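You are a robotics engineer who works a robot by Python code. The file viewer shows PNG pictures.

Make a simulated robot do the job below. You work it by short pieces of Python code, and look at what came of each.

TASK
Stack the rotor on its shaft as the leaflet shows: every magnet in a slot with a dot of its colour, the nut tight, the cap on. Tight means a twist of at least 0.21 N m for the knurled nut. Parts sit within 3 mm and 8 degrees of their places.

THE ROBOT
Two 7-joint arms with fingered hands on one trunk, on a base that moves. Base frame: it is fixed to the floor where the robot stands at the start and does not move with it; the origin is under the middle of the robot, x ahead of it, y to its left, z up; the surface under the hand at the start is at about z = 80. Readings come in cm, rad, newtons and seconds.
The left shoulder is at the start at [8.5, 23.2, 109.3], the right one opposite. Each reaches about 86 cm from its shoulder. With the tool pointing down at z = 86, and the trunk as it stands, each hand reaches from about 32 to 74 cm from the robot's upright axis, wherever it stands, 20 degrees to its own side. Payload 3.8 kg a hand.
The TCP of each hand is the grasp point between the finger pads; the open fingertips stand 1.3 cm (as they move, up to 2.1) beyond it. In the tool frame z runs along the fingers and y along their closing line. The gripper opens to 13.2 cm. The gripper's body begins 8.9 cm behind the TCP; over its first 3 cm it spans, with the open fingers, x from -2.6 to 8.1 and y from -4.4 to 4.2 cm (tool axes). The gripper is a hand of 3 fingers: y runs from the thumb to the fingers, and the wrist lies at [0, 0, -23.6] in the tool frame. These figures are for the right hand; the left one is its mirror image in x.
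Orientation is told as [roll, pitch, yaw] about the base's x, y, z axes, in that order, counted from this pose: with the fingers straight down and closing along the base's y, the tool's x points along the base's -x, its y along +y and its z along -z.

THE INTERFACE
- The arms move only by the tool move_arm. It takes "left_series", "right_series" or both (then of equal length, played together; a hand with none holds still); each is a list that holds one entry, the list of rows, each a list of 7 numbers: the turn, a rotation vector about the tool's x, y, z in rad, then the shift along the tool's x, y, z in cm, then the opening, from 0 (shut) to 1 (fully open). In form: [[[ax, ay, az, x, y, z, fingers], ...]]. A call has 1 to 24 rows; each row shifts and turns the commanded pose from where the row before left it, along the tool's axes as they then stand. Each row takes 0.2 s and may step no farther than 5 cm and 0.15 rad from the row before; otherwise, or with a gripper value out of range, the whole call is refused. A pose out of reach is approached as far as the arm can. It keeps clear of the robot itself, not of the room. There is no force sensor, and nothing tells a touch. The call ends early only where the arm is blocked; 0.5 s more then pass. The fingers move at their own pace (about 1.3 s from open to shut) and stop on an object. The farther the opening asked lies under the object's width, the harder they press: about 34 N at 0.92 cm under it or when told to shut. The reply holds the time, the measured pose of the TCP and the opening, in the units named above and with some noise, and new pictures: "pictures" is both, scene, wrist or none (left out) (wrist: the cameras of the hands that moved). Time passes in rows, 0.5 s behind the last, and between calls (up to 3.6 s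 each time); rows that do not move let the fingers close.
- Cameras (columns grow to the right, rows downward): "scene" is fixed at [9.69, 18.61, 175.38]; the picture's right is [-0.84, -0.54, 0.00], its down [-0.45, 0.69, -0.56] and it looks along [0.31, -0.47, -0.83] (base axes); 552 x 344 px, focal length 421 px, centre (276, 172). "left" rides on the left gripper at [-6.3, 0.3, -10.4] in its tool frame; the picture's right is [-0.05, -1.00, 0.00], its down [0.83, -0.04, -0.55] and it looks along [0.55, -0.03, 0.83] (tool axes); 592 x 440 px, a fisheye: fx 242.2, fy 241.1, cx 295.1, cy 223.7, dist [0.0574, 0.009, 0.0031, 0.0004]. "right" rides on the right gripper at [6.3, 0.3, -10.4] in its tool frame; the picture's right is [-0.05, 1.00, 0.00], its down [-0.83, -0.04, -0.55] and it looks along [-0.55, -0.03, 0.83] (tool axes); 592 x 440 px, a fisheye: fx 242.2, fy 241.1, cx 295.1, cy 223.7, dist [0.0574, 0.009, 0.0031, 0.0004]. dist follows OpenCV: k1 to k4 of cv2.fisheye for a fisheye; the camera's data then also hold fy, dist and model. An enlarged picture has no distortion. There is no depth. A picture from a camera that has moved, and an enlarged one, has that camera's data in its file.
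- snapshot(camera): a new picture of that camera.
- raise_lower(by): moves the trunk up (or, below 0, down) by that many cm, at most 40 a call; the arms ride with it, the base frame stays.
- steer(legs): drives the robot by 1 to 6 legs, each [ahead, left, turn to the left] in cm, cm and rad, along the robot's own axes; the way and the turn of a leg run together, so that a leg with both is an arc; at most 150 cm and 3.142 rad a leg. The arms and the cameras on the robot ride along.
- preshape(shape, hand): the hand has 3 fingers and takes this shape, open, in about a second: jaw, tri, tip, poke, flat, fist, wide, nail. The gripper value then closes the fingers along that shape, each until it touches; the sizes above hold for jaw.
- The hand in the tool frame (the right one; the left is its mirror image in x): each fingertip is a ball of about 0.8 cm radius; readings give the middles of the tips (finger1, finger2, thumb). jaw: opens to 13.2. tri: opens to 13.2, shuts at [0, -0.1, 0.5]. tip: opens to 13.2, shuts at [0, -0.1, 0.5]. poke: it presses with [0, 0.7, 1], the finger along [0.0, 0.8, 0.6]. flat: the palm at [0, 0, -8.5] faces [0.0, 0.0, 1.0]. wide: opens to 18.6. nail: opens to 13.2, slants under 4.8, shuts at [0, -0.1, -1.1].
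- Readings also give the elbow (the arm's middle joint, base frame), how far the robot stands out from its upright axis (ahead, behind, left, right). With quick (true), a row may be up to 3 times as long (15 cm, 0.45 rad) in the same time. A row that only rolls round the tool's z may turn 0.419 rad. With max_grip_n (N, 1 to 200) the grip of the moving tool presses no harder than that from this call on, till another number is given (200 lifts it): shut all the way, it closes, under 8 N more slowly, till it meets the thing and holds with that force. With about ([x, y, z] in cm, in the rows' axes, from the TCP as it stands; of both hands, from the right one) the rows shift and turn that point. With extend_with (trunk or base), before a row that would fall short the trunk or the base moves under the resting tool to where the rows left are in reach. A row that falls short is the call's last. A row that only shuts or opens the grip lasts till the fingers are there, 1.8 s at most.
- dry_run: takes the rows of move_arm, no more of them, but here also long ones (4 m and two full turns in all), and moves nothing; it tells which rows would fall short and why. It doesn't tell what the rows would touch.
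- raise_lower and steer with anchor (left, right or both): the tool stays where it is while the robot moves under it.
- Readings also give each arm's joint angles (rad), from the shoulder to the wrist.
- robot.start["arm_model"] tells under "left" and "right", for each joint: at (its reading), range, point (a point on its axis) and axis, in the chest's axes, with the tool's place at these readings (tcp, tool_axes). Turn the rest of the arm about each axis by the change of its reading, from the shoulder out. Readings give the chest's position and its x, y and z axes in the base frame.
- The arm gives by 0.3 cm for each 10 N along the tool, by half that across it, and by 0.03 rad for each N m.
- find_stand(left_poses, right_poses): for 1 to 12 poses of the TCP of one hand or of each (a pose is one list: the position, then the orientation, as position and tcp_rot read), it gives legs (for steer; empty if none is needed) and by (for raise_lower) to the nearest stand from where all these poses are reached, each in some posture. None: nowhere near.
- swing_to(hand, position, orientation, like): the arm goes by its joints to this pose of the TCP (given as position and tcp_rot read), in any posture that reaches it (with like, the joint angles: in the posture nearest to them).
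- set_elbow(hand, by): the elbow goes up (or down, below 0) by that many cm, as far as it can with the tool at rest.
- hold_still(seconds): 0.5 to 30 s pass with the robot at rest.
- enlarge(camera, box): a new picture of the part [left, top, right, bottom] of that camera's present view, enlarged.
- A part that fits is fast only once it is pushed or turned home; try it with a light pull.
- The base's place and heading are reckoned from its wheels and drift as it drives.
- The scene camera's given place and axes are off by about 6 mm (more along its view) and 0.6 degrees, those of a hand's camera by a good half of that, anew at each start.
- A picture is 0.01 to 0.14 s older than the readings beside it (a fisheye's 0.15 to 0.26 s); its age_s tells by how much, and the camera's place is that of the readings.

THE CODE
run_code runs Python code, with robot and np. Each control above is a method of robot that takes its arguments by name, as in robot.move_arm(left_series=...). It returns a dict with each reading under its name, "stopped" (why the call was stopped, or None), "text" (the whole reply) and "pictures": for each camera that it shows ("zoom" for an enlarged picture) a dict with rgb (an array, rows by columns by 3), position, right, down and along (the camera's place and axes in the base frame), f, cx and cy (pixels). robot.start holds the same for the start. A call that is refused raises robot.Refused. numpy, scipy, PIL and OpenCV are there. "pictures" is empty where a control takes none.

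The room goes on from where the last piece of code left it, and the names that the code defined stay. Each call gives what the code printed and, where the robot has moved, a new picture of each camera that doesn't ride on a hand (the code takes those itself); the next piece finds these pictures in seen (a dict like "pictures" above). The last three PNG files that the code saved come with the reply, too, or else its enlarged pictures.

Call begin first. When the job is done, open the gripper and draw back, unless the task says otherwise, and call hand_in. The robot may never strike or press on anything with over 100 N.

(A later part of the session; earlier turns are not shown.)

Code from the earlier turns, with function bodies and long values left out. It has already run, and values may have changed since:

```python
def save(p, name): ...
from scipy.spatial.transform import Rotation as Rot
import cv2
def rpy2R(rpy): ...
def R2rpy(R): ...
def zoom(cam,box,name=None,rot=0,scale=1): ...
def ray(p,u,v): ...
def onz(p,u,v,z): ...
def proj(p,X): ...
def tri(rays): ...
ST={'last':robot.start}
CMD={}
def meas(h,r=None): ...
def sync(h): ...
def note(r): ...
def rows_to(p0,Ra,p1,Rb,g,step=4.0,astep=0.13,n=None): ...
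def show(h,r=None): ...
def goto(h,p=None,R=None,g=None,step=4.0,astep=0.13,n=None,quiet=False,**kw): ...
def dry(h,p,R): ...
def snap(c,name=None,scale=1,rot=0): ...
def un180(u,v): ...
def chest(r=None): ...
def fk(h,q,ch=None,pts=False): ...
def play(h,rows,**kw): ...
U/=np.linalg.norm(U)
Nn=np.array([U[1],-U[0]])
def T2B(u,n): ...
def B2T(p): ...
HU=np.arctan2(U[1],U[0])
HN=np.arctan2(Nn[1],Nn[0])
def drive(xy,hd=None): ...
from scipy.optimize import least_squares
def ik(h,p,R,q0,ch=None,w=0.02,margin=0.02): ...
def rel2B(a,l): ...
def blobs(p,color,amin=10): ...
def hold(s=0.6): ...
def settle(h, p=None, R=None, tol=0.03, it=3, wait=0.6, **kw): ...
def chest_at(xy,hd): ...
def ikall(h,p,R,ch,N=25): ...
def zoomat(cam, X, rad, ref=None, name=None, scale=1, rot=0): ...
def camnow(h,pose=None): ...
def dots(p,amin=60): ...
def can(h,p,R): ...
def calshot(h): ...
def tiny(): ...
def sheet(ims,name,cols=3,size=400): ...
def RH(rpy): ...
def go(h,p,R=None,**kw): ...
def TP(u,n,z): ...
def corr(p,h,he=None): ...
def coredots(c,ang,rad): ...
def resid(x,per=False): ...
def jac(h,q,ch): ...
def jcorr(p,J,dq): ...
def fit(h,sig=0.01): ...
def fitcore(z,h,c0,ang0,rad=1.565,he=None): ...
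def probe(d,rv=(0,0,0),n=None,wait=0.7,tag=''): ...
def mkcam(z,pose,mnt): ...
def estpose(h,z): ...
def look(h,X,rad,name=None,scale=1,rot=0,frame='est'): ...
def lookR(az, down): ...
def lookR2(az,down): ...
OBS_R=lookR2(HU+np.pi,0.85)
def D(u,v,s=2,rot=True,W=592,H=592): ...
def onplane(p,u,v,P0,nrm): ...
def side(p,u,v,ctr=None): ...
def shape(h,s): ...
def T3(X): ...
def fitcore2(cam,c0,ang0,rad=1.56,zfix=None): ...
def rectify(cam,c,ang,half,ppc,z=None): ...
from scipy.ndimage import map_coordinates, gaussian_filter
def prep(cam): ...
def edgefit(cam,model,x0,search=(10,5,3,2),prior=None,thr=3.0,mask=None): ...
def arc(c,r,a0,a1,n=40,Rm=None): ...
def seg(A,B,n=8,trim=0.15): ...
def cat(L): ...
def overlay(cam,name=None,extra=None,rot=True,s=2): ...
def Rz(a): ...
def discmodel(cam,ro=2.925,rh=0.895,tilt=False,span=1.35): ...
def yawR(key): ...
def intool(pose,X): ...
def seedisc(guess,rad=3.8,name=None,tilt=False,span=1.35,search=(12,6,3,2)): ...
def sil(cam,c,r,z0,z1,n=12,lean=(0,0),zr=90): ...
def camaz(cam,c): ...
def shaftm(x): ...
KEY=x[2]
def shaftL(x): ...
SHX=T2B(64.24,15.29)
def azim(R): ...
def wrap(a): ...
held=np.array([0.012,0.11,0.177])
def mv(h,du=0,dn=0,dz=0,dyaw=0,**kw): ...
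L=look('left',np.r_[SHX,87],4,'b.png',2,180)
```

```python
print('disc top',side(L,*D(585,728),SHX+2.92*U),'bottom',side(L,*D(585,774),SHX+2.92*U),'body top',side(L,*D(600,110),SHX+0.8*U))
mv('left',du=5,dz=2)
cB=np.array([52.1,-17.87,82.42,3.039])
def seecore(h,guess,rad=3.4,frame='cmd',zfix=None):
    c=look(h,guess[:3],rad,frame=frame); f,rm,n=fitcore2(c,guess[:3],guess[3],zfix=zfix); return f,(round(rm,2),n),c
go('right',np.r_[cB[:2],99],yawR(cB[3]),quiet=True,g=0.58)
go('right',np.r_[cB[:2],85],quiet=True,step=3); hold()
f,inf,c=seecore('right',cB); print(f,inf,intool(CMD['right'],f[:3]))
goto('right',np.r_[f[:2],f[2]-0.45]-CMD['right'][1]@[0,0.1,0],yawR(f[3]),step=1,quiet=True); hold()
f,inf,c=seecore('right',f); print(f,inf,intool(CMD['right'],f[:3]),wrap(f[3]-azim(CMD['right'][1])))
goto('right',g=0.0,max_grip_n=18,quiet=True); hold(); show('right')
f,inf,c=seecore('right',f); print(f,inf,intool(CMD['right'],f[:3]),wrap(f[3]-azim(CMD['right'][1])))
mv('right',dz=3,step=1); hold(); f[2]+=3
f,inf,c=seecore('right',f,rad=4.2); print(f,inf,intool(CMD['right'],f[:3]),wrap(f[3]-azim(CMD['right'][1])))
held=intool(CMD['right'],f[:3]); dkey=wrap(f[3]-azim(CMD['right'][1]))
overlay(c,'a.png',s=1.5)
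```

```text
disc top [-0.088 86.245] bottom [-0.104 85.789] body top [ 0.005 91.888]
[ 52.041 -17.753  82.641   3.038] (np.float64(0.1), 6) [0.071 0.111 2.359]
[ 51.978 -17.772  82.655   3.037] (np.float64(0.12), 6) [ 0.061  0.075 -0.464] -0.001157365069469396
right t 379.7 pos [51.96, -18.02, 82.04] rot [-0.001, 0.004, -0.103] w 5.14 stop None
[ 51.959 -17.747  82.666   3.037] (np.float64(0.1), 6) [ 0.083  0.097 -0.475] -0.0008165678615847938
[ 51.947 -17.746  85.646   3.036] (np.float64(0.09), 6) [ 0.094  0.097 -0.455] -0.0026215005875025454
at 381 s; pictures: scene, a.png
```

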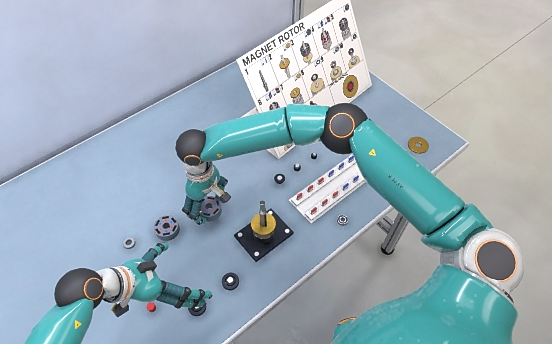

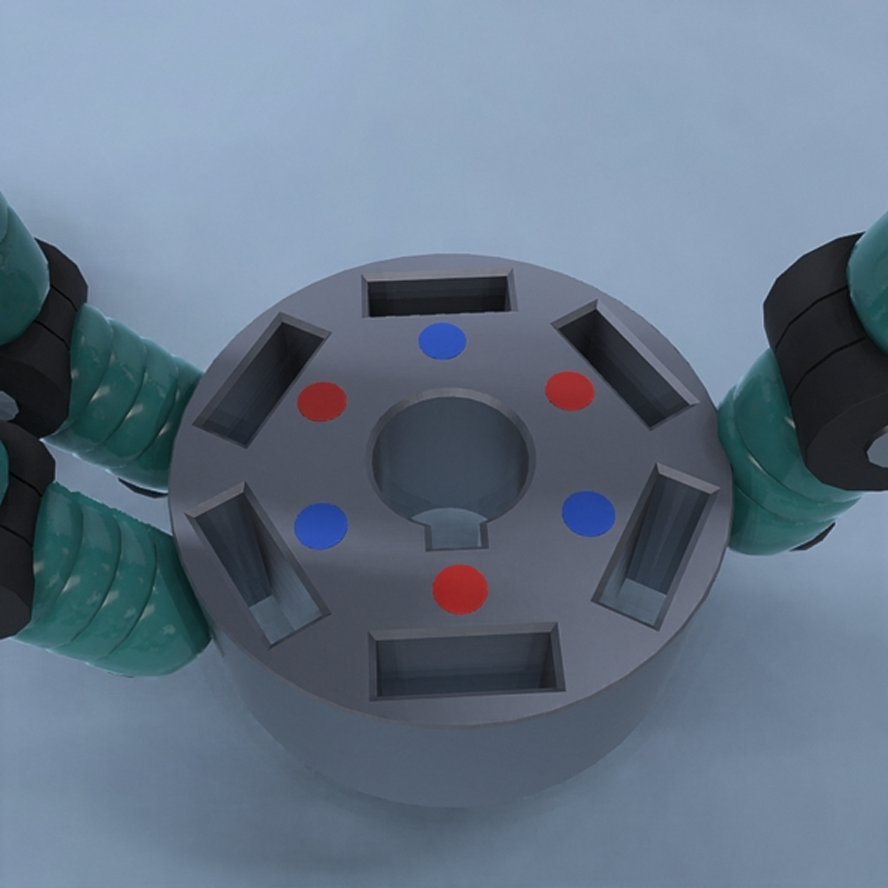

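```python
def coretilt(cam,f,rad=1.56):
    d=dots(cam); uv0=proj(cam,coredots(f[:3],f[3],rad)); use=[]
    for a in d:
        e=np.linalg.norm(uv0-[a[1],a[2]],axis=1)
        if e.min()<8: use.append((e.argmin(),a[1],a[2]))
    use=np.array(use);J=use[:,0].astype(int)
    def m(x): return x[:3]+coredots(np.zeros(3),x[3],rad)@Rot.from_rotvec([x[4],x[5],0]).as_matrix().T
    s=least_squares(lambda x:(proj(cam,m(x))[J]-use[:,1:]).ravel(),np.r_[f,0,0]); return s.x,np.sqrt(np.mean(s.fun**2))
print(coretilt(c,f))
SHC=SHX+0.08*U+0.04*Nn
R=yawR(KEY-dkey)
goto('right',np.r_[CMD['right'][0][:2],100.5],quiet=True,step=3)
go('right',np.r_[SHC,100.5]-R@np.r_[held[:2],0],R,quiet=True,step=3)
go('left',TP(81,15.3,90),OBS_R,quiet=True)
goto('right',np.r_[CMD['right'][0][:2],98.6],quiet=True,step=1); hold()
g=np.r_[CMD['right'][0]+R@held,KEY]
f,inf,c=seecore('right',g,rad=4.5); print(f,inf,intool(CMD['right'],f[:3]),coretilt(c,f))
overlay(c,'a.png',s=1.5,extra=np.vstack([arc(np.r_[SHC,86.25],2.92,0,6.28,60)[0],sil(c,SHC,0.8,86.3,91,10)[0][0],sil(c,SHC,0.8,86.3,91,10)[1][0]]))
L=look('left',np.r_[SHX,95.5],4,'b.png',2,180); show('right')
```

```text
(array([ 51.953, -17.747,  85.637,   3.036,  -0.001,  -0.004]), np.float64(0.048072675740120585))
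[ 37.861 -20.503  99.048   2.818] (np.float64(0.05), 6) [ 0.088  0.099 -0.448] (array([ 37.864, -20.504,  99.043,   2.818,  -0.001,  -0.002]), np.float64(0.024627541588020507))
right t 386.6 pos [38.0, -20.79, 98.67] rot [-0.002, 0.0, -0.318] w 5.14 stop None
at 387 s; pictures: scene, a.png, b.png
```

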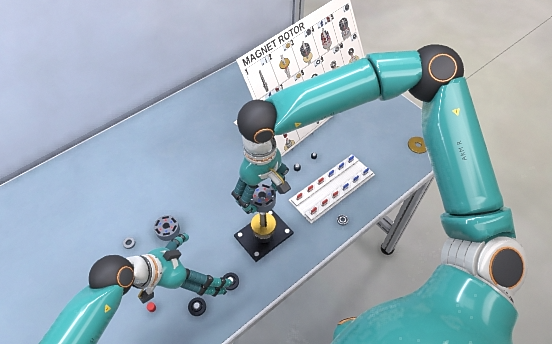

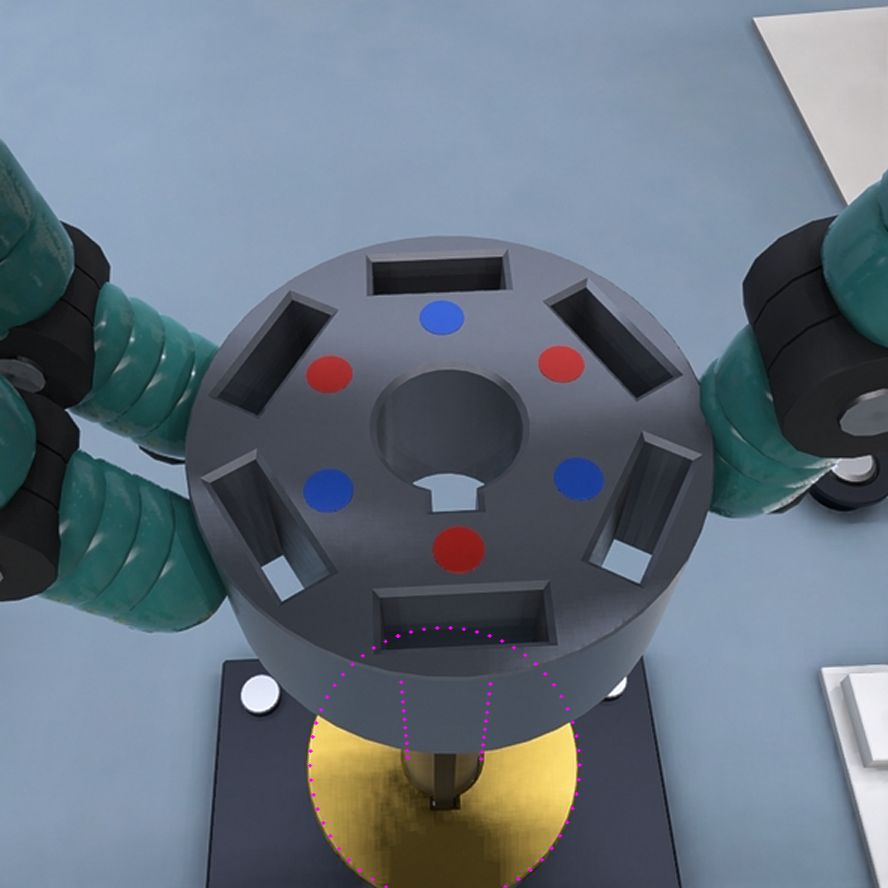

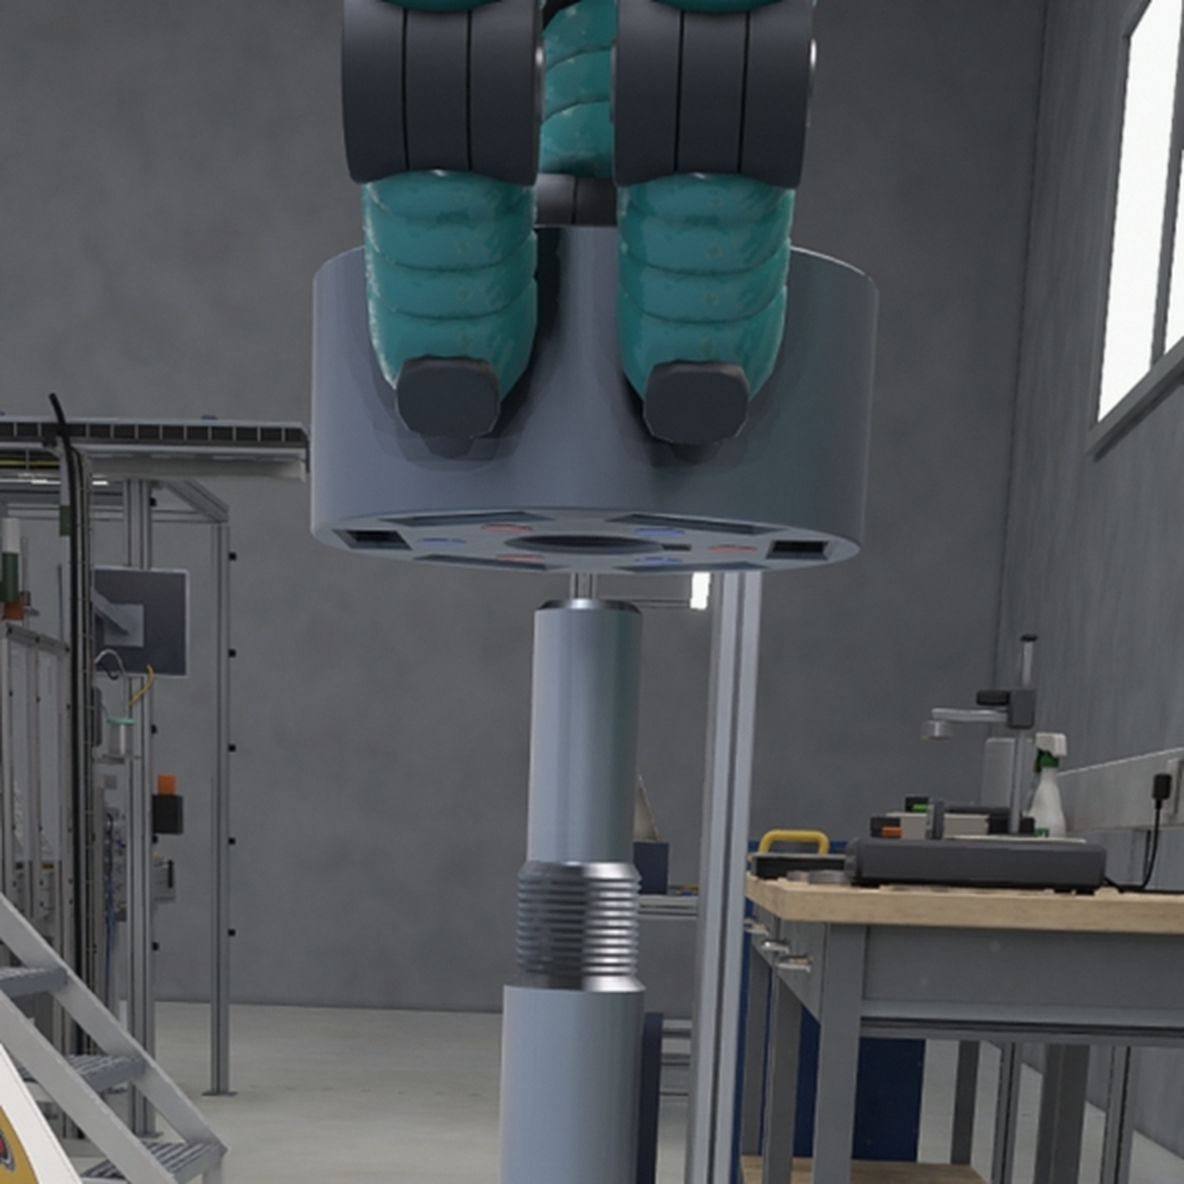

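```python
a,b=side(L,*D(590,226),SHX+2.92*U),side(L,*D(590,510),SHX+2.92*U); print(a,b,a[1]-b[1])
bot=CMD['right'][0][2]-b[1]; print('bottom below TCP',bot)
goto('right',np.r_[CMD['right'][0][:2],92.3+bot],quiet=True,step=0.6); hold()
c=look('right',CMD['right'][0]+R@held,2.4,frame='cmd')
overlay(c,'a.png',s=1.5,extra=np.vstack([arc(np.r_[(CMD['right'][0]+R@held)[:2],95.92],0.585,0,6.28,40)[0]]))
L=look('left',np.r_[SHX,92.5],3.5,'b.png',2,180); show('right')
```

```text
[ 0.036 98.946] [-0.058 96.474] 2.4720610676790216
bottom below TCP 2.1262659685986733
right t 389.1 pos [37.95, -20.68, 94.37] rot [-0.002, 0.0, -0.318] w 5.14 stop None
at 389 s; pictures: scene, a.png, b.png
```

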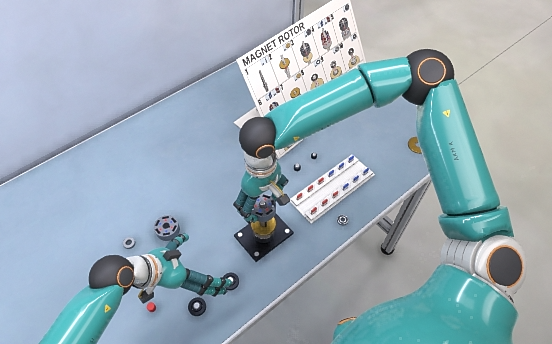

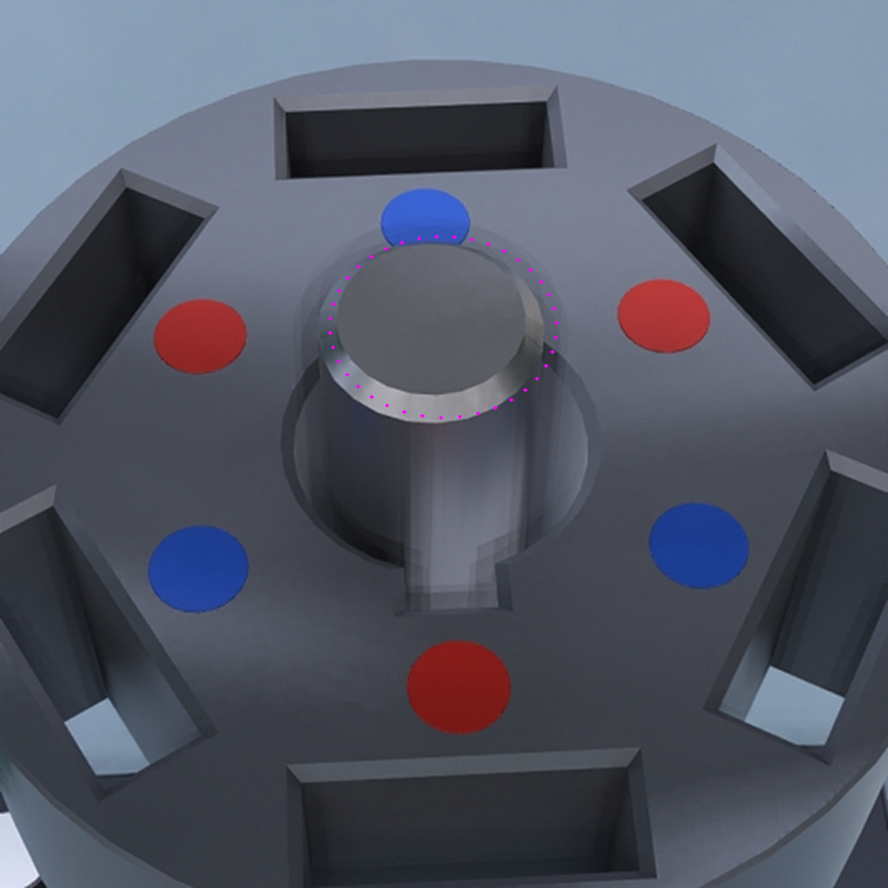

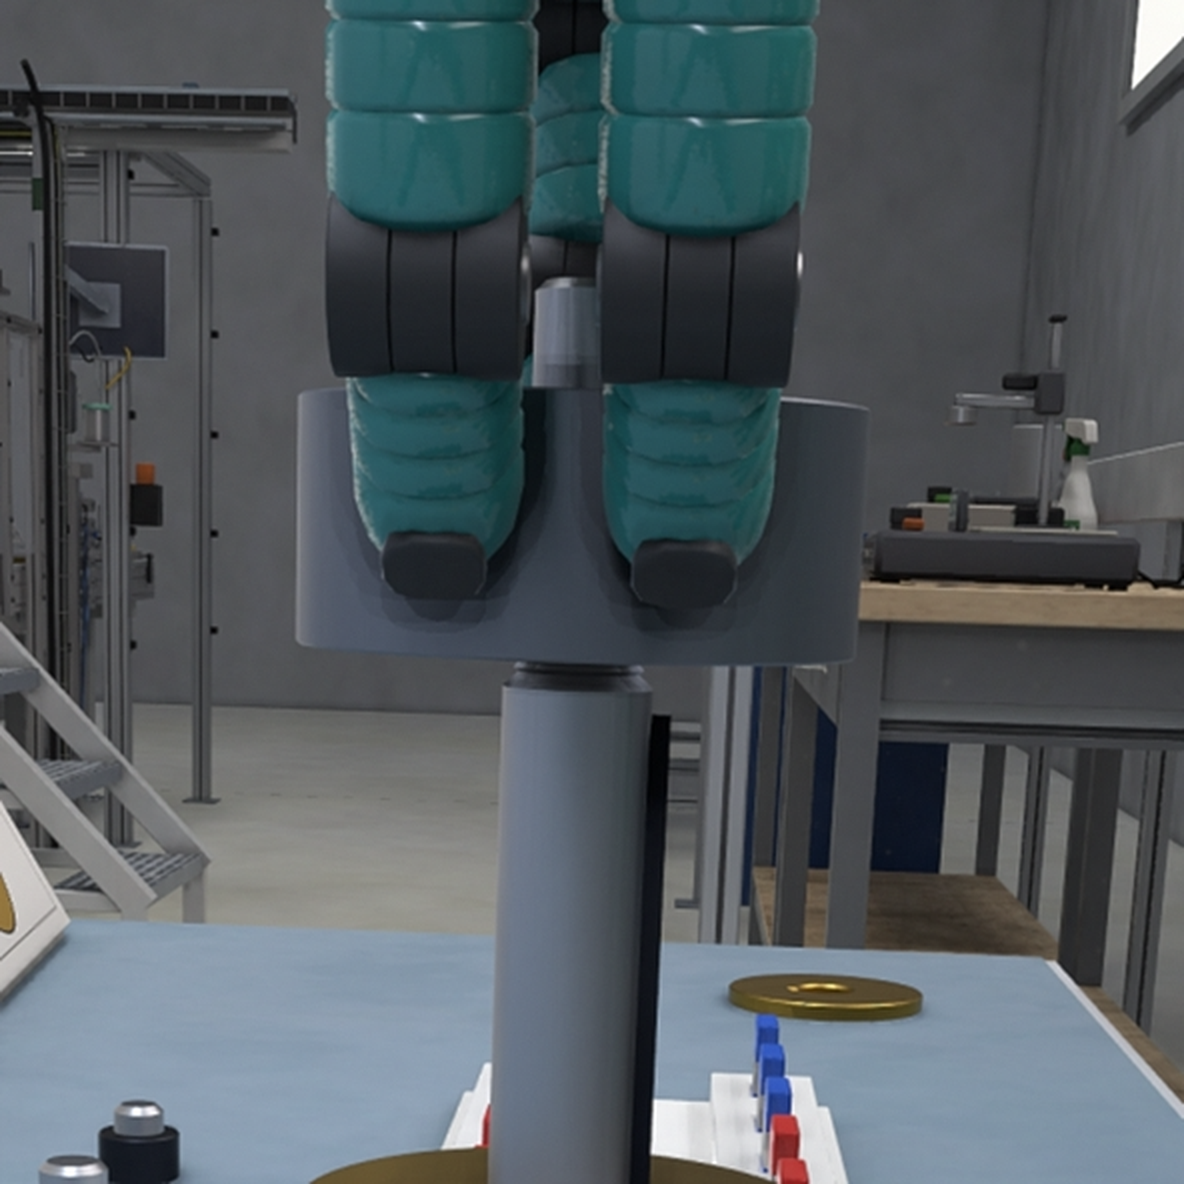

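```python
def inhand_core():
    R=CMD['right'][1]; g=np.r_[CMD['right'][0]+R@held,azim(R)+dkey]
    f,inf,c=seecore('right',g,rad=3.0); t=intool(CMD['right'],f[:3])
    print('z',round(CMD['right'][0][2],2),'read',meas('right')[0],'shift',t-held,round(wrap(f[3]-azim(R))-dkey,3),inf)
    return t-held,c
mv('right',0.05,0,0); mv('right',0,0,-1.2,step=0.2); hold(); s,c=inhand_core()
zseat=86.25+bot
while np.abs(s).max()<0.12 and CMD['right'][0][2]>zseat+0.01:
    mv('right',0,0,-min(1.6,CMD['right'][0][2]-zseat),step=0.35); hold(); s,c=inhand_core()
p=snap('right','a.png',1.5,180)
L=look('left',np.r_[SHX,88],4.5,'b.png',1.5,180)
```

```text
z 93.23 read [ 37.9  -20.8   93.31] shift [-0.004  0.004  0.013] 0.0 (np.float64(0.06), 5)
z 91.63 read [ 37.96 -20.75  91.49] shift [0.002 0.007 0.012] -0.001 (np.float64(0.06), 5)
z 90.03 read [ 38.07 -20.75  89.89] shift [0.018 0.001 0.013] -0.003 (np.float64(0.11), 5)
z 88.43 read [ 37.98 -20.57  88.48] shift [ 0.025 -0.002  0.025] -0.004 (np.float64(0.09), 5)
z 88.38 read [ 37.99 -20.58  88.44] shift [ 0.028 -0.003  0.002] -0.004 (np.float64(0.07), 5)
at 399 s; pictures: scene, a.png, b.png
```

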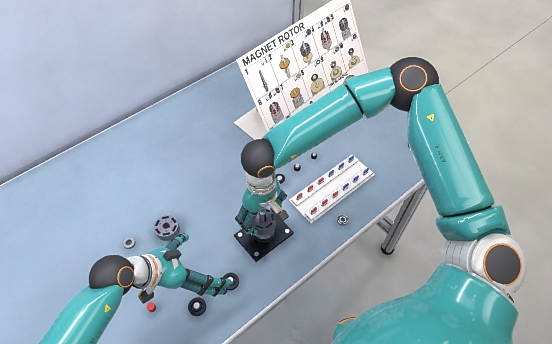

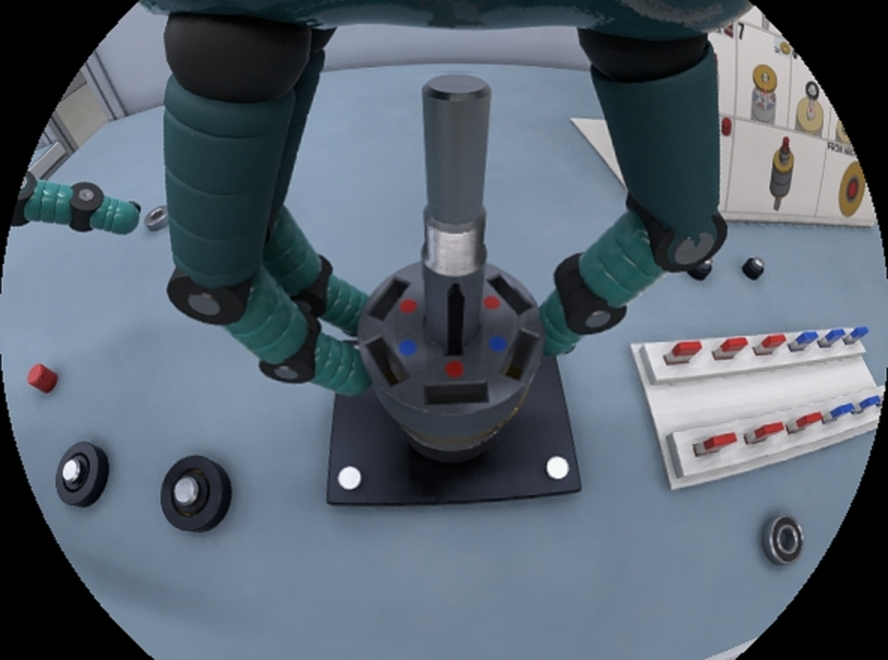

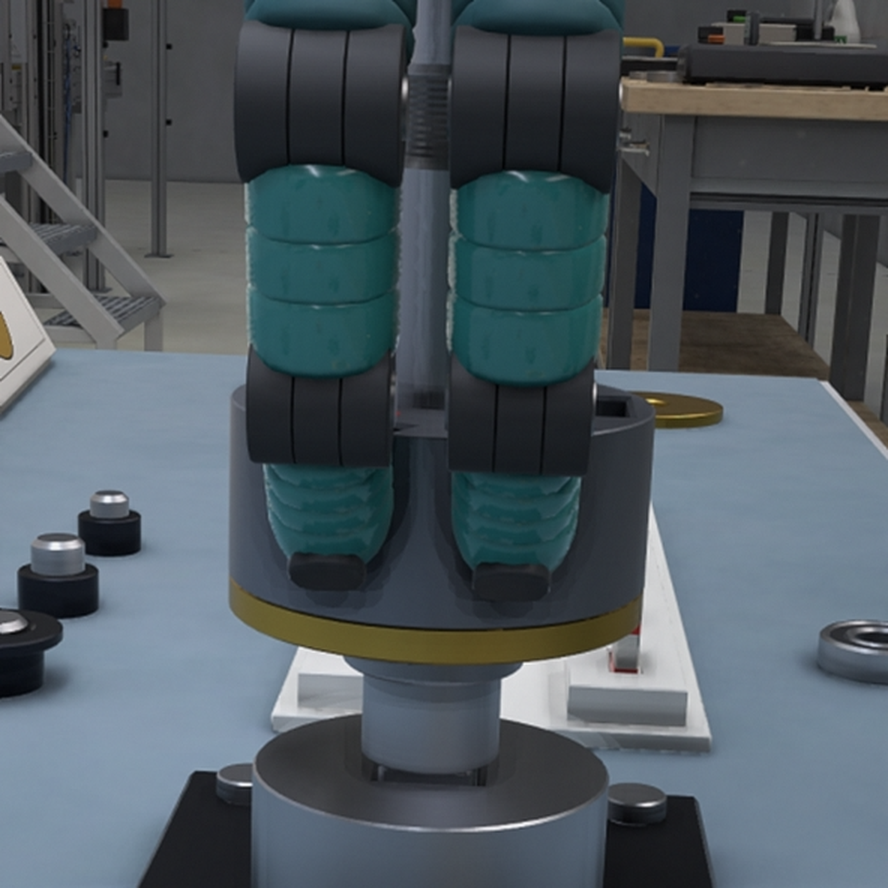

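```python
goto('right',g=0.55,quiet=True); mv('right',dz=11,step=2.5); hold()
C1,inf,c=seecore('right',np.r_[SHX,88.7,KEY],frame='est'); print(C1,inf,B2T(C1),C1[3]-KEY)
PHI=np.arcsin(1.2/3.03)
MT=np.array([-0.614,-0.047,0.0])     # magnet top centre in the tool frame when pinched
MW,MTH,MH=1.6,0.5,2.3
ROW=HU-0.026
def magR(taz): return yawR(taz+np.pi/2+PHI)    # taz: azimuth of thumb->finger direction
def slotpos(r,i): return np.r_[T2B(50.78-3.835*i-0.12*r,11.68-0.095*i+5.54*r),82.62]
R=magR(ROW); print(R2rpy(R)[2]-HN, R@np.array([-np.sin(PHI),np.cos(PHI),0]),U)
m0=slotpos(0,0)
go('right',np.r_[(m0-R@MT)[:2],99],R,quiet=True,g=0.145)
go('right',m0-R@MT+[0,0,2.0],quiet=True,step=3); hold(); show('right')
c=look('right',m0+[0,0,-0.5],2.6,'a.png',2,180,frame='cmd')
go('left',TP(80,5,88),lookR2(HU+np.pi-0.25,0.85),quiet=True); hold()
L=look('left',m0+[0,0,0.5],3,'b.png',2,180)
```

```text
[ 37.887 -20.53   88.784   2.817] (np.float64(0.03), 5) [64.304 15.37 ] 0.00025595634377184595
0.3811997533001541 [0.324 0.946 0.   ] [0.299 0.954]
right t 405.2 pos [29.55, -32.47, 84.61] rot [-0.003, 0.002, 0.078] w 2.03 stop None
at 407 s; pictures: scene, a.png, b.png
```

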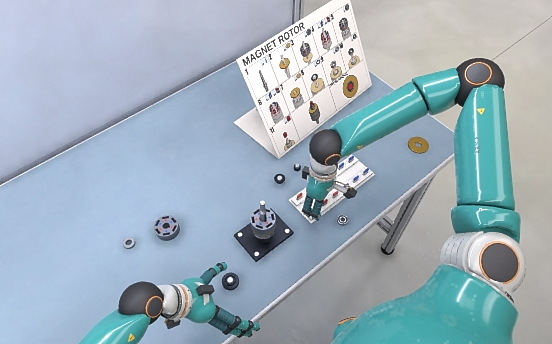

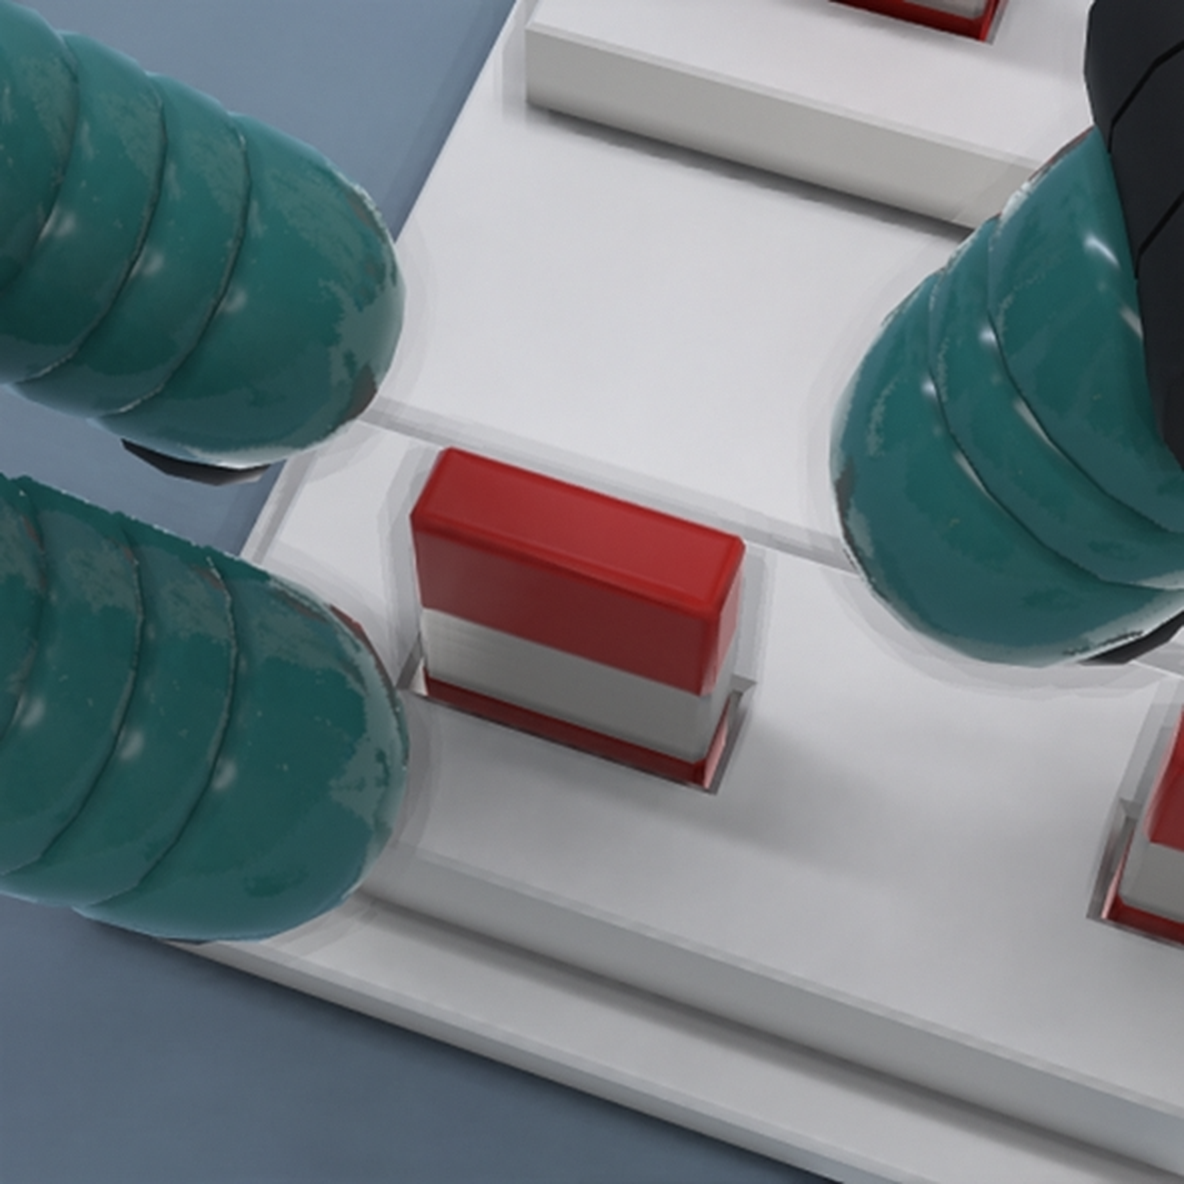

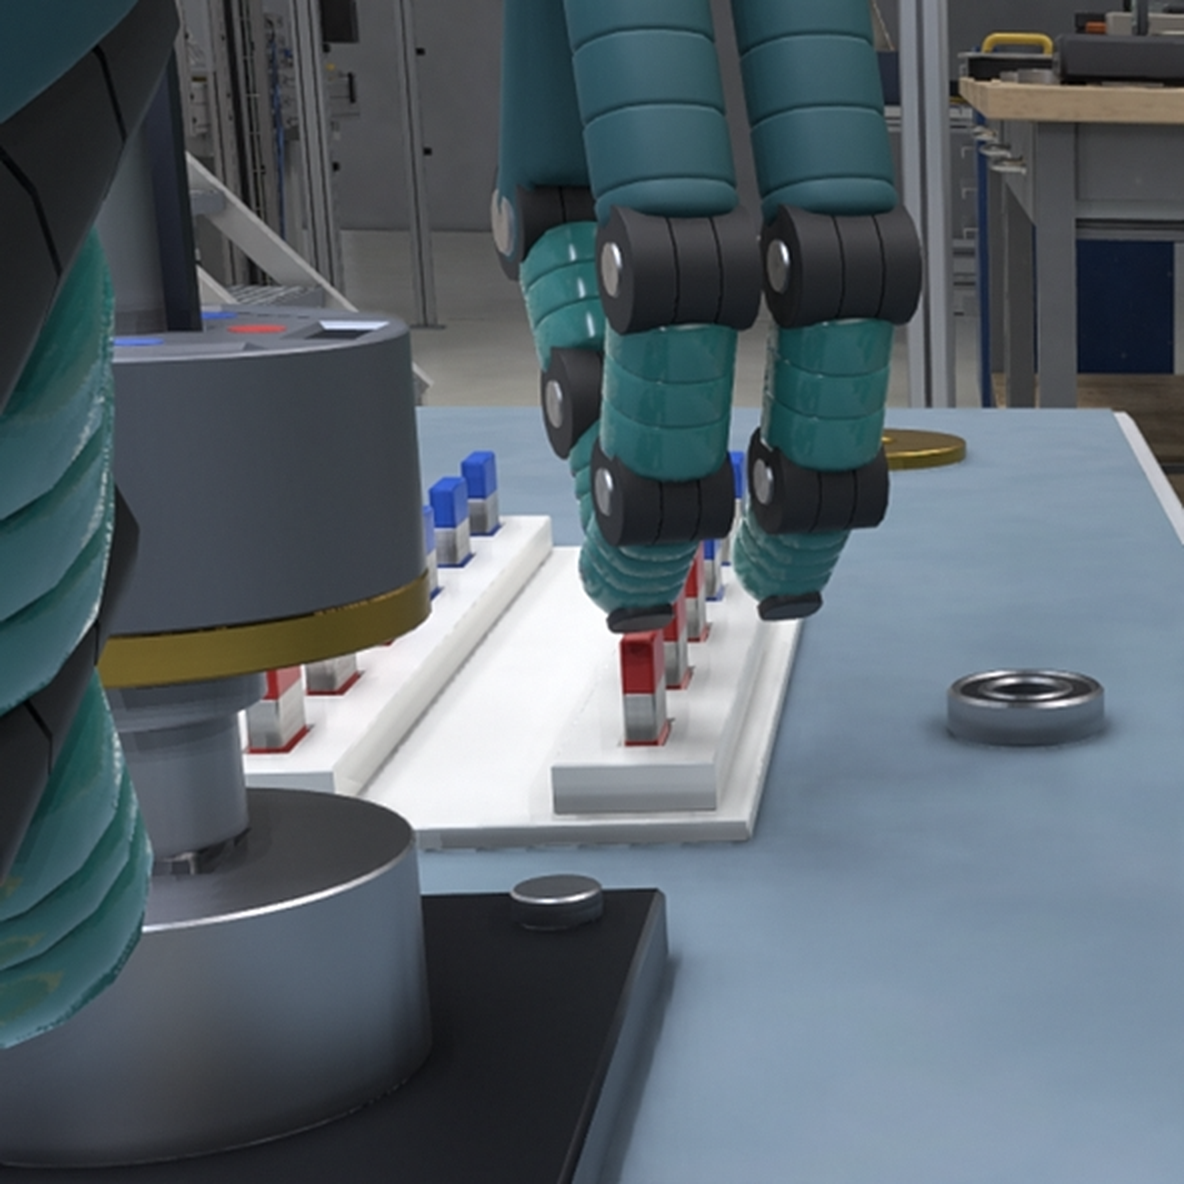

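```python
MD=dict(w=1.6,t=0.5,d1=0.8,d2=1.5,h=2.3,e=0.015)
def magframe(x):
    # x: top centre(3), azimuth of t, tilt about t, tilt about r ; columns: t, r (outward, camera side), up
    t=np.array([np.cos(x[3]),np.sin(x[3]),0]); r=np.array([-t[1],t[0],0]); M=np.c_[t,r,[0,0,1]]
    if len(x)>=6: M=M@Rot.from_rotvec([x[4],x[5],0]).as_matrix()
    return M
def magedges(x,md,bottom=False,depth=None):
    M=magframe(x); w,t,e=md['w']/2,md['t']/2,md['e']
    P=lambda a,b,d: x[:3]+M@np.array([a,b,-d])
    dd=depth or md['d2']
    L=[seg(P(-w,-t+e,e),P(w,-t+e,e),24,0.1), seg(P(w-e,-t,e),P(w-e,t,e),8,0.2),
       seg(P(w-e,t-e,0.1),P(w-e,t-e,dd),14,0.03), seg(P(-w+e,-t+e,0.1),P(-w+e,-t+e,md['d1']),8,0.05),
       seg(P(-w,t,md['d1']),P(w,t,md['d1']),20,0.08), seg(P(-w,t,md['d2']),P(w,t,md['d2']),20,0.08),
       seg(P(-w,-t,md['d1']),P(-w,t,md['d1']),6,0.2)]
    if bottom: L+=[seg(P(-w,t-e,md['h']-e),P(w,t-e,md['h']-e),20,0.08),seg(P(-w+e,-t,md['h']-e),P(-w+e,t,md['h']-e),6,0.2)]
    return cat(L)
def magwire(x,md=MD):
    M=magframe(x); w,t=md['w']/2,md['t']/2; P=lambda a,b,d: x[:3]+M@np.array([a,b,-d])
    c=[(-w,-t),(w,-t),(w,t),(-w,t)]
    return np.vstack([seg(P(*c[i],d),P(*c[(i+1)%4],d),7,0)[0] for i in range(4) for d in (0,md['h'])])
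def greenmask(cam,grow=5):
    im=np.asarray(cam['rgb']).astype(float); r,g,b=im[...,0],im[...,1],im[...,2]
    m=((g-r)>0.22*g+6)&(g>b-0.12*g)
    m=cv2.morphologyEx(m.astype(np.uint8),cv2.MORPH_OPEN,np.ones((5,5),np.uint8)); m=cv2.morphologyEx(m,cv2.MORPH_CLOSE,np.ones((9,9),np.uint8))
    return cv2.dilate(m,np.ones((2*grow+1,2*grow+1),np.uint8))>0
print(magframe(np.r_[m0,ROW]))
def mm(y): return magedges(y[:6],dict(MD,w=y[6],t=y[7],d1=y[8],d2=y[9]))
y,inf=edgefit(c,mm,np.r_[m0,ROW,0,0,1.6,.5,.8,1.5],search=(20,10,5,3,2),prior=lambda y:[(y[2]-82.62)*100,y[4]*300,y[5]*30,(y[6]-1.6)*3,(y[7]-.5)*3,(y[8]-.8)*3,(y[9]-1.5)*3],mask=greenmask(c))
print(y,inf,y[3]-ROW); overlay(c,'a.png',s=1.5)
```

```text
[[ 0.324 -0.946  0.   ]
 [ 0.946  0.324  0.   ]
 [ 0.     0.     1.   ]]
[ 30.462 -32.211  82.62    1.243   0.     -0.006   1.78    0.462   0.915   2.001] {'med': 0.24, 'inl': 90, 'n': 100} 0.0012739414900055923
at 407 s; pictures: a.png
```

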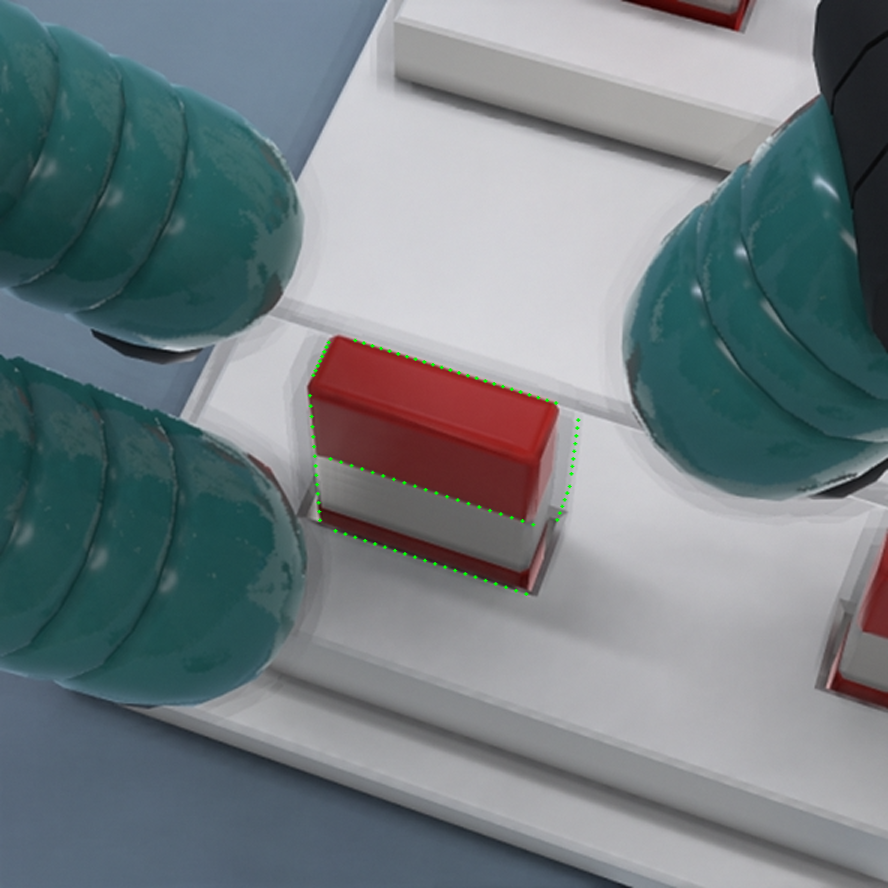

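```python
def chroma(cam,col):
    im=np.asarray(cam['rgb']).astype(float); r,g,b=im[...,0],im[...,1],im[...,2]
    s=(r-(g+b)/2) if col=='r' else (b-(0.35*g+0.65*r)-0.25*np.maximum(g-r,0))
    return s/(np.maximum(np.maximum(r,g),b)+15)
def polfit(cam,img,model,x0,search,prior=None,thr=0.05,mask=None):
    # model gives points, tangents, and points on the bright side of img
    sm=gaussian_filter(img,0.7); x=np.array(x0,float); H,W=sm.shape
    for S in search:
        P,T,I=model(x); uv=proj(cam,P); t=proj(cam,P+0.01*T)-uv; t/=np.linalg.norm(t,axis=1)[:,None]; nr=np.c_[-t[:,1],t[:,0]]
        nr*=np.sign(((proj(cam,I)-uv)*nr).sum(1))[:,None]
        s=np.arange(-S-1,S+1.01,0.25); pts=uv[:,None,:]+s[None,:,None]*nr[:,None,:]
        prof=map_coordinates(sm,[pts[...,1],pts[...,0]],order=1,mode='nearest')
        g=(prof[:,8:]-prof[:,:-8])/2; sc=s[4:-4]
        k=(g*np.exp(-0.5*(sc/(S*1.2))**2)).argmax(1)
        k=np.array([max(0,kk-3)+g[i,max(0,kk-3):kk+4].argmax() for i,kk in enumerate(k)])
        E=uv+sc[k][:,None]*nr
        ok=(g[np.arange(len(k)),k]>thr)&(k>0)&(k<len(sc)-1)&(uv[:,0]>3)&(uv[:,0]<W-4)&(uv[:,1]>3)&(uv[:,1]<H-4)
        if mask is not None: ok&=~mask[np.clip(E[:,1].astype(int),0,H-1),np.clip(E[:,0].astype(int),0,W-1)]
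        def r(y):
            d=((proj(cam,model(y)[0])-E)*nr).sum(1)[ok]
            return np.r_[d,prior(y)] if prior else d
        n=ok.sum()
        def rho(z):
            fs=max(0.6,S/5)**2; o=np.array([z,np.ones_like(z),0*z]); t=1+z[:n]/fs
            o[0,:n]=fs*np.log(t); o[1,:n]=1/t; o[2,:n]=-1/t**2/fs; return o
        so=least_squares(r,x,loss=rho); x=so.x
    d=so.fun[:n]; cam['fit']=(proj(cam,model(x)[0])[ok],E[ok])
    return x,dict(med=round(float(np.median(abs(d))),2) if n else 9,inl=int((abs(d)<1).sum()),n=len(ok))
def magedges(x,md,bottom=False):
    M=magframe(x); w,t,e=md['w']/2,md['t']/2,md['e']; d1,d2,h=md['d1'],md['d2'],md['h']
    P=lambda a,b,d: x[:3]+M@np.array([a,b,-d])
    top=P(0,0,d1/2); low=P(0,t,h-0.2)
    L=[(seg(P(-w,-t+e,e),P(w,-t+e,e),24,0.1),top),(seg(P(w-e,-t,e),P(w-e,t,e),8,0.2),top),
       (seg(P(w-e,t-e,0.1),P(w-e,t-e,d1),10,0.1),top),(seg(P(-w+e,-t+e,0.1),P(-w+e,-t+e,d1),10,0.1),top),
       (seg(P(-w,t,d1),P(w,t,d1),20,0.08),top),(seg(P(-w,t,d2),P(w,t,d2),20,0.08),low),(seg(P(-w,-t,d1),P(-w,t,d1),6,0.2),top)]
    if bottom:
        low=P(0,t,(d2+h)/2)
        L+=[(seg(P(-w,t-e,h-e),P(w,t-e,h-e),20,0.08),low),(seg(P(-w+e,-t,h-e),P(-w+e,t,h-e),6,0.2),low),(seg(P(w-e,t-e,d2),P(w-e,t-e,h),10,0.1),low),(seg(P(-w+e,-t+e,d2),P(-w+e,-t+e,h),10,0.1),low)]
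    return np.vstack([a[0] for a,b in L]),np.vstack([a[1] for a,b in L]),np.vstack([np.tile(b,(len(a[0]),1)) for a,b in L])
def mm(y): return magedges(y[:6],dict(MD,w=y[6],t=y[7],d1=y[8],d2=y[9]))
ch=chroma(c,'r')
y,inf=polfit(c,ch,mm,np.r_[m0,ROW,0,0,1.6,.5,.8,1.5],search=(20,10,5,3,2),prior=lambda y:[(y[2]-82.62)*100,y[4]*300,y[5]*30,(y[6]-1.6)*3,(y[7]-.5)*3,(y[8]-.8)*3,(y[9]-1.5)*3],mask=greenmask(c))
print(y,inf,y[3]-ROW); sheet([overlay(c,s=1),np.repeat(np.clip(ch*255,0,255)[::-1,::-1,None],3,2)],'a.png',2,592)
print('side heights',[side(L,*D(640,v),m0[:2]+0.8*U)[1] for v in (641,693,740)])
```

```text
[ 30.49  -32.1    82.62    1.234   0.      0.01    1.551   0.479   0.878   1.662] {'med': 0.15, 'inl': 88, 'n': 98} -0.007283906554147679
side heights [np.float64(82.66809507939153), np.float64(81.84680729702683), np.float64(81.097193067667)]
at 407 s; pictures: a.png
```

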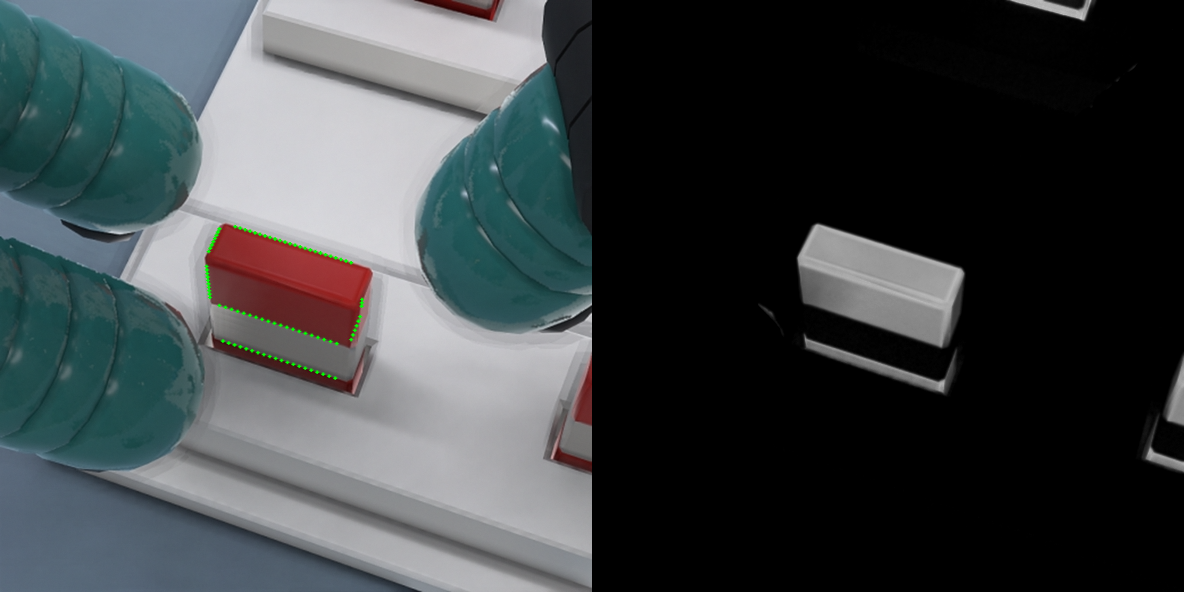

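```python
MD=dict(w=1.56,t=0.49,d1=0.85,d2=1.62,h=2.4,e=0.015)
def fitmag(cam,g,col,zprior=None,zs=0.05,bottom=False,search=(20,10,5,3,2),tilt=(0.01,0.01),coarse=True):
    ch=chroma(cam,col); g=np.r_[g,0,0][:6].astype(float)
    if coarse:
        # shift the guess so the coloured top block matches its blob
        M=magframe(g); C=np.array([g[:3]+M@[a*MD['w']/2,b*MD['t']/2,-d] for a in(-1,1) for b in(-1,1) for d in(0,MD['d1'])])
        hull=cv2.convexHull(proj(cam,C).astype(np.float32)); mo=cv2.moments(hull); cc=np.array([mo['m10'],mo['m01']])/mo['m00']
        n,lab,st,ce=cv2.connectedComponentsWithStats((ch>0.35).astype(np.uint8))
        cand=[i for i in range(1,n) if 0.75<st[i][4]/mo['m00']<1.3]
        if cand:
            i=min(cand,key=lambda i:np.linalg.norm(ce[i]-cc)); zc=g[2]-MD['d1']/2
            sh=onz(cam,*ce[i],zc)-onz(cam,*cc,zc)
            if np.linalg.norm(sh)<0.8: g[:3]+=sh
    zp=g[2] if zprior is None else zprior; t0=g[4:6].copy()
    y,inf=polfit(cam,ch,lambda y:magedges(y,MD,bottom),g,search=search,prior=lambda y:[(y[2]-zp)/zs,(y[4]-t0[0])/tilt[0],(y[5]-t0[1])/tilt[1]],mask=greenmask(cam,2))
    return y,inf
def ball(cam,c,r,n=40):
    d=np.array(c)-cam['position']; d/=np.linalg.norm(d); a=np.cross(d,[0,0,1.]); a/=np.linalg.norm(a); b=np.cross(d,a)
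    t=np.linspace(0,2*np.pi,n); return c+r*(np.outer(np.cos(t),a)+np.outer(np.sin(t),b))
y,inf=fitmag(c,np.r_[m0,ROW],'r',82.66); print(y,inf)
R=magR(y[3]); tdir=magframe(y)[:,0]
goto('right',y[:3]-R@MT+0.08*tdir+[0,0,1.0],R,quiet=True,step=1)
mv('right',dz=-1.0,step=0.5); hold(); show('right'); print(ST['last']['right_fingertips'])
c=look('right',y[:3]+[0,0,-0.5],2.6,frame='cmd'); y2,inf=fitmag(c,y,'r',82.66); print(y2,inf,intool(CMD['right'],y2[:3]))
ft=np.array(ST['last']['right_fingertips']); p,R=CMD['right']
overlay(c,'a.png',extra=np.vstack([ball(c,p+R@np.array([xx,ft[i][1],zz]),rr) for i,(xx,zz,rr) in enumerate([(1.2,.52,.78),(-1.2,.52,.78),(0,.4,.85)])]))
L=look('left',m0+[0,0,0.5],3,'b.png',1.5,180)
```

```text
[ 30.469 -32.109  82.642   1.238   0.005   0.003] {'med': 0.23, 'inl': 87, 'n': 98}
right t 408.8 pos [29.87, -32.09, 82.67] rot [-0.003, 0.004, 0.078] w 2.03 stop None
[[1.17, 1.7, 0.5], [-1.17, 1.68, 0.43], [0.02, -1.73, 0.33]]
[ 30.378 -32.049  82.615   1.238   0.003   0.006] {'med': 0.25, 'inl': 90, 'n': 98} [-0.496 -0.054  0.027]
at 409 s; pictures: scene, a.png, b.png
```

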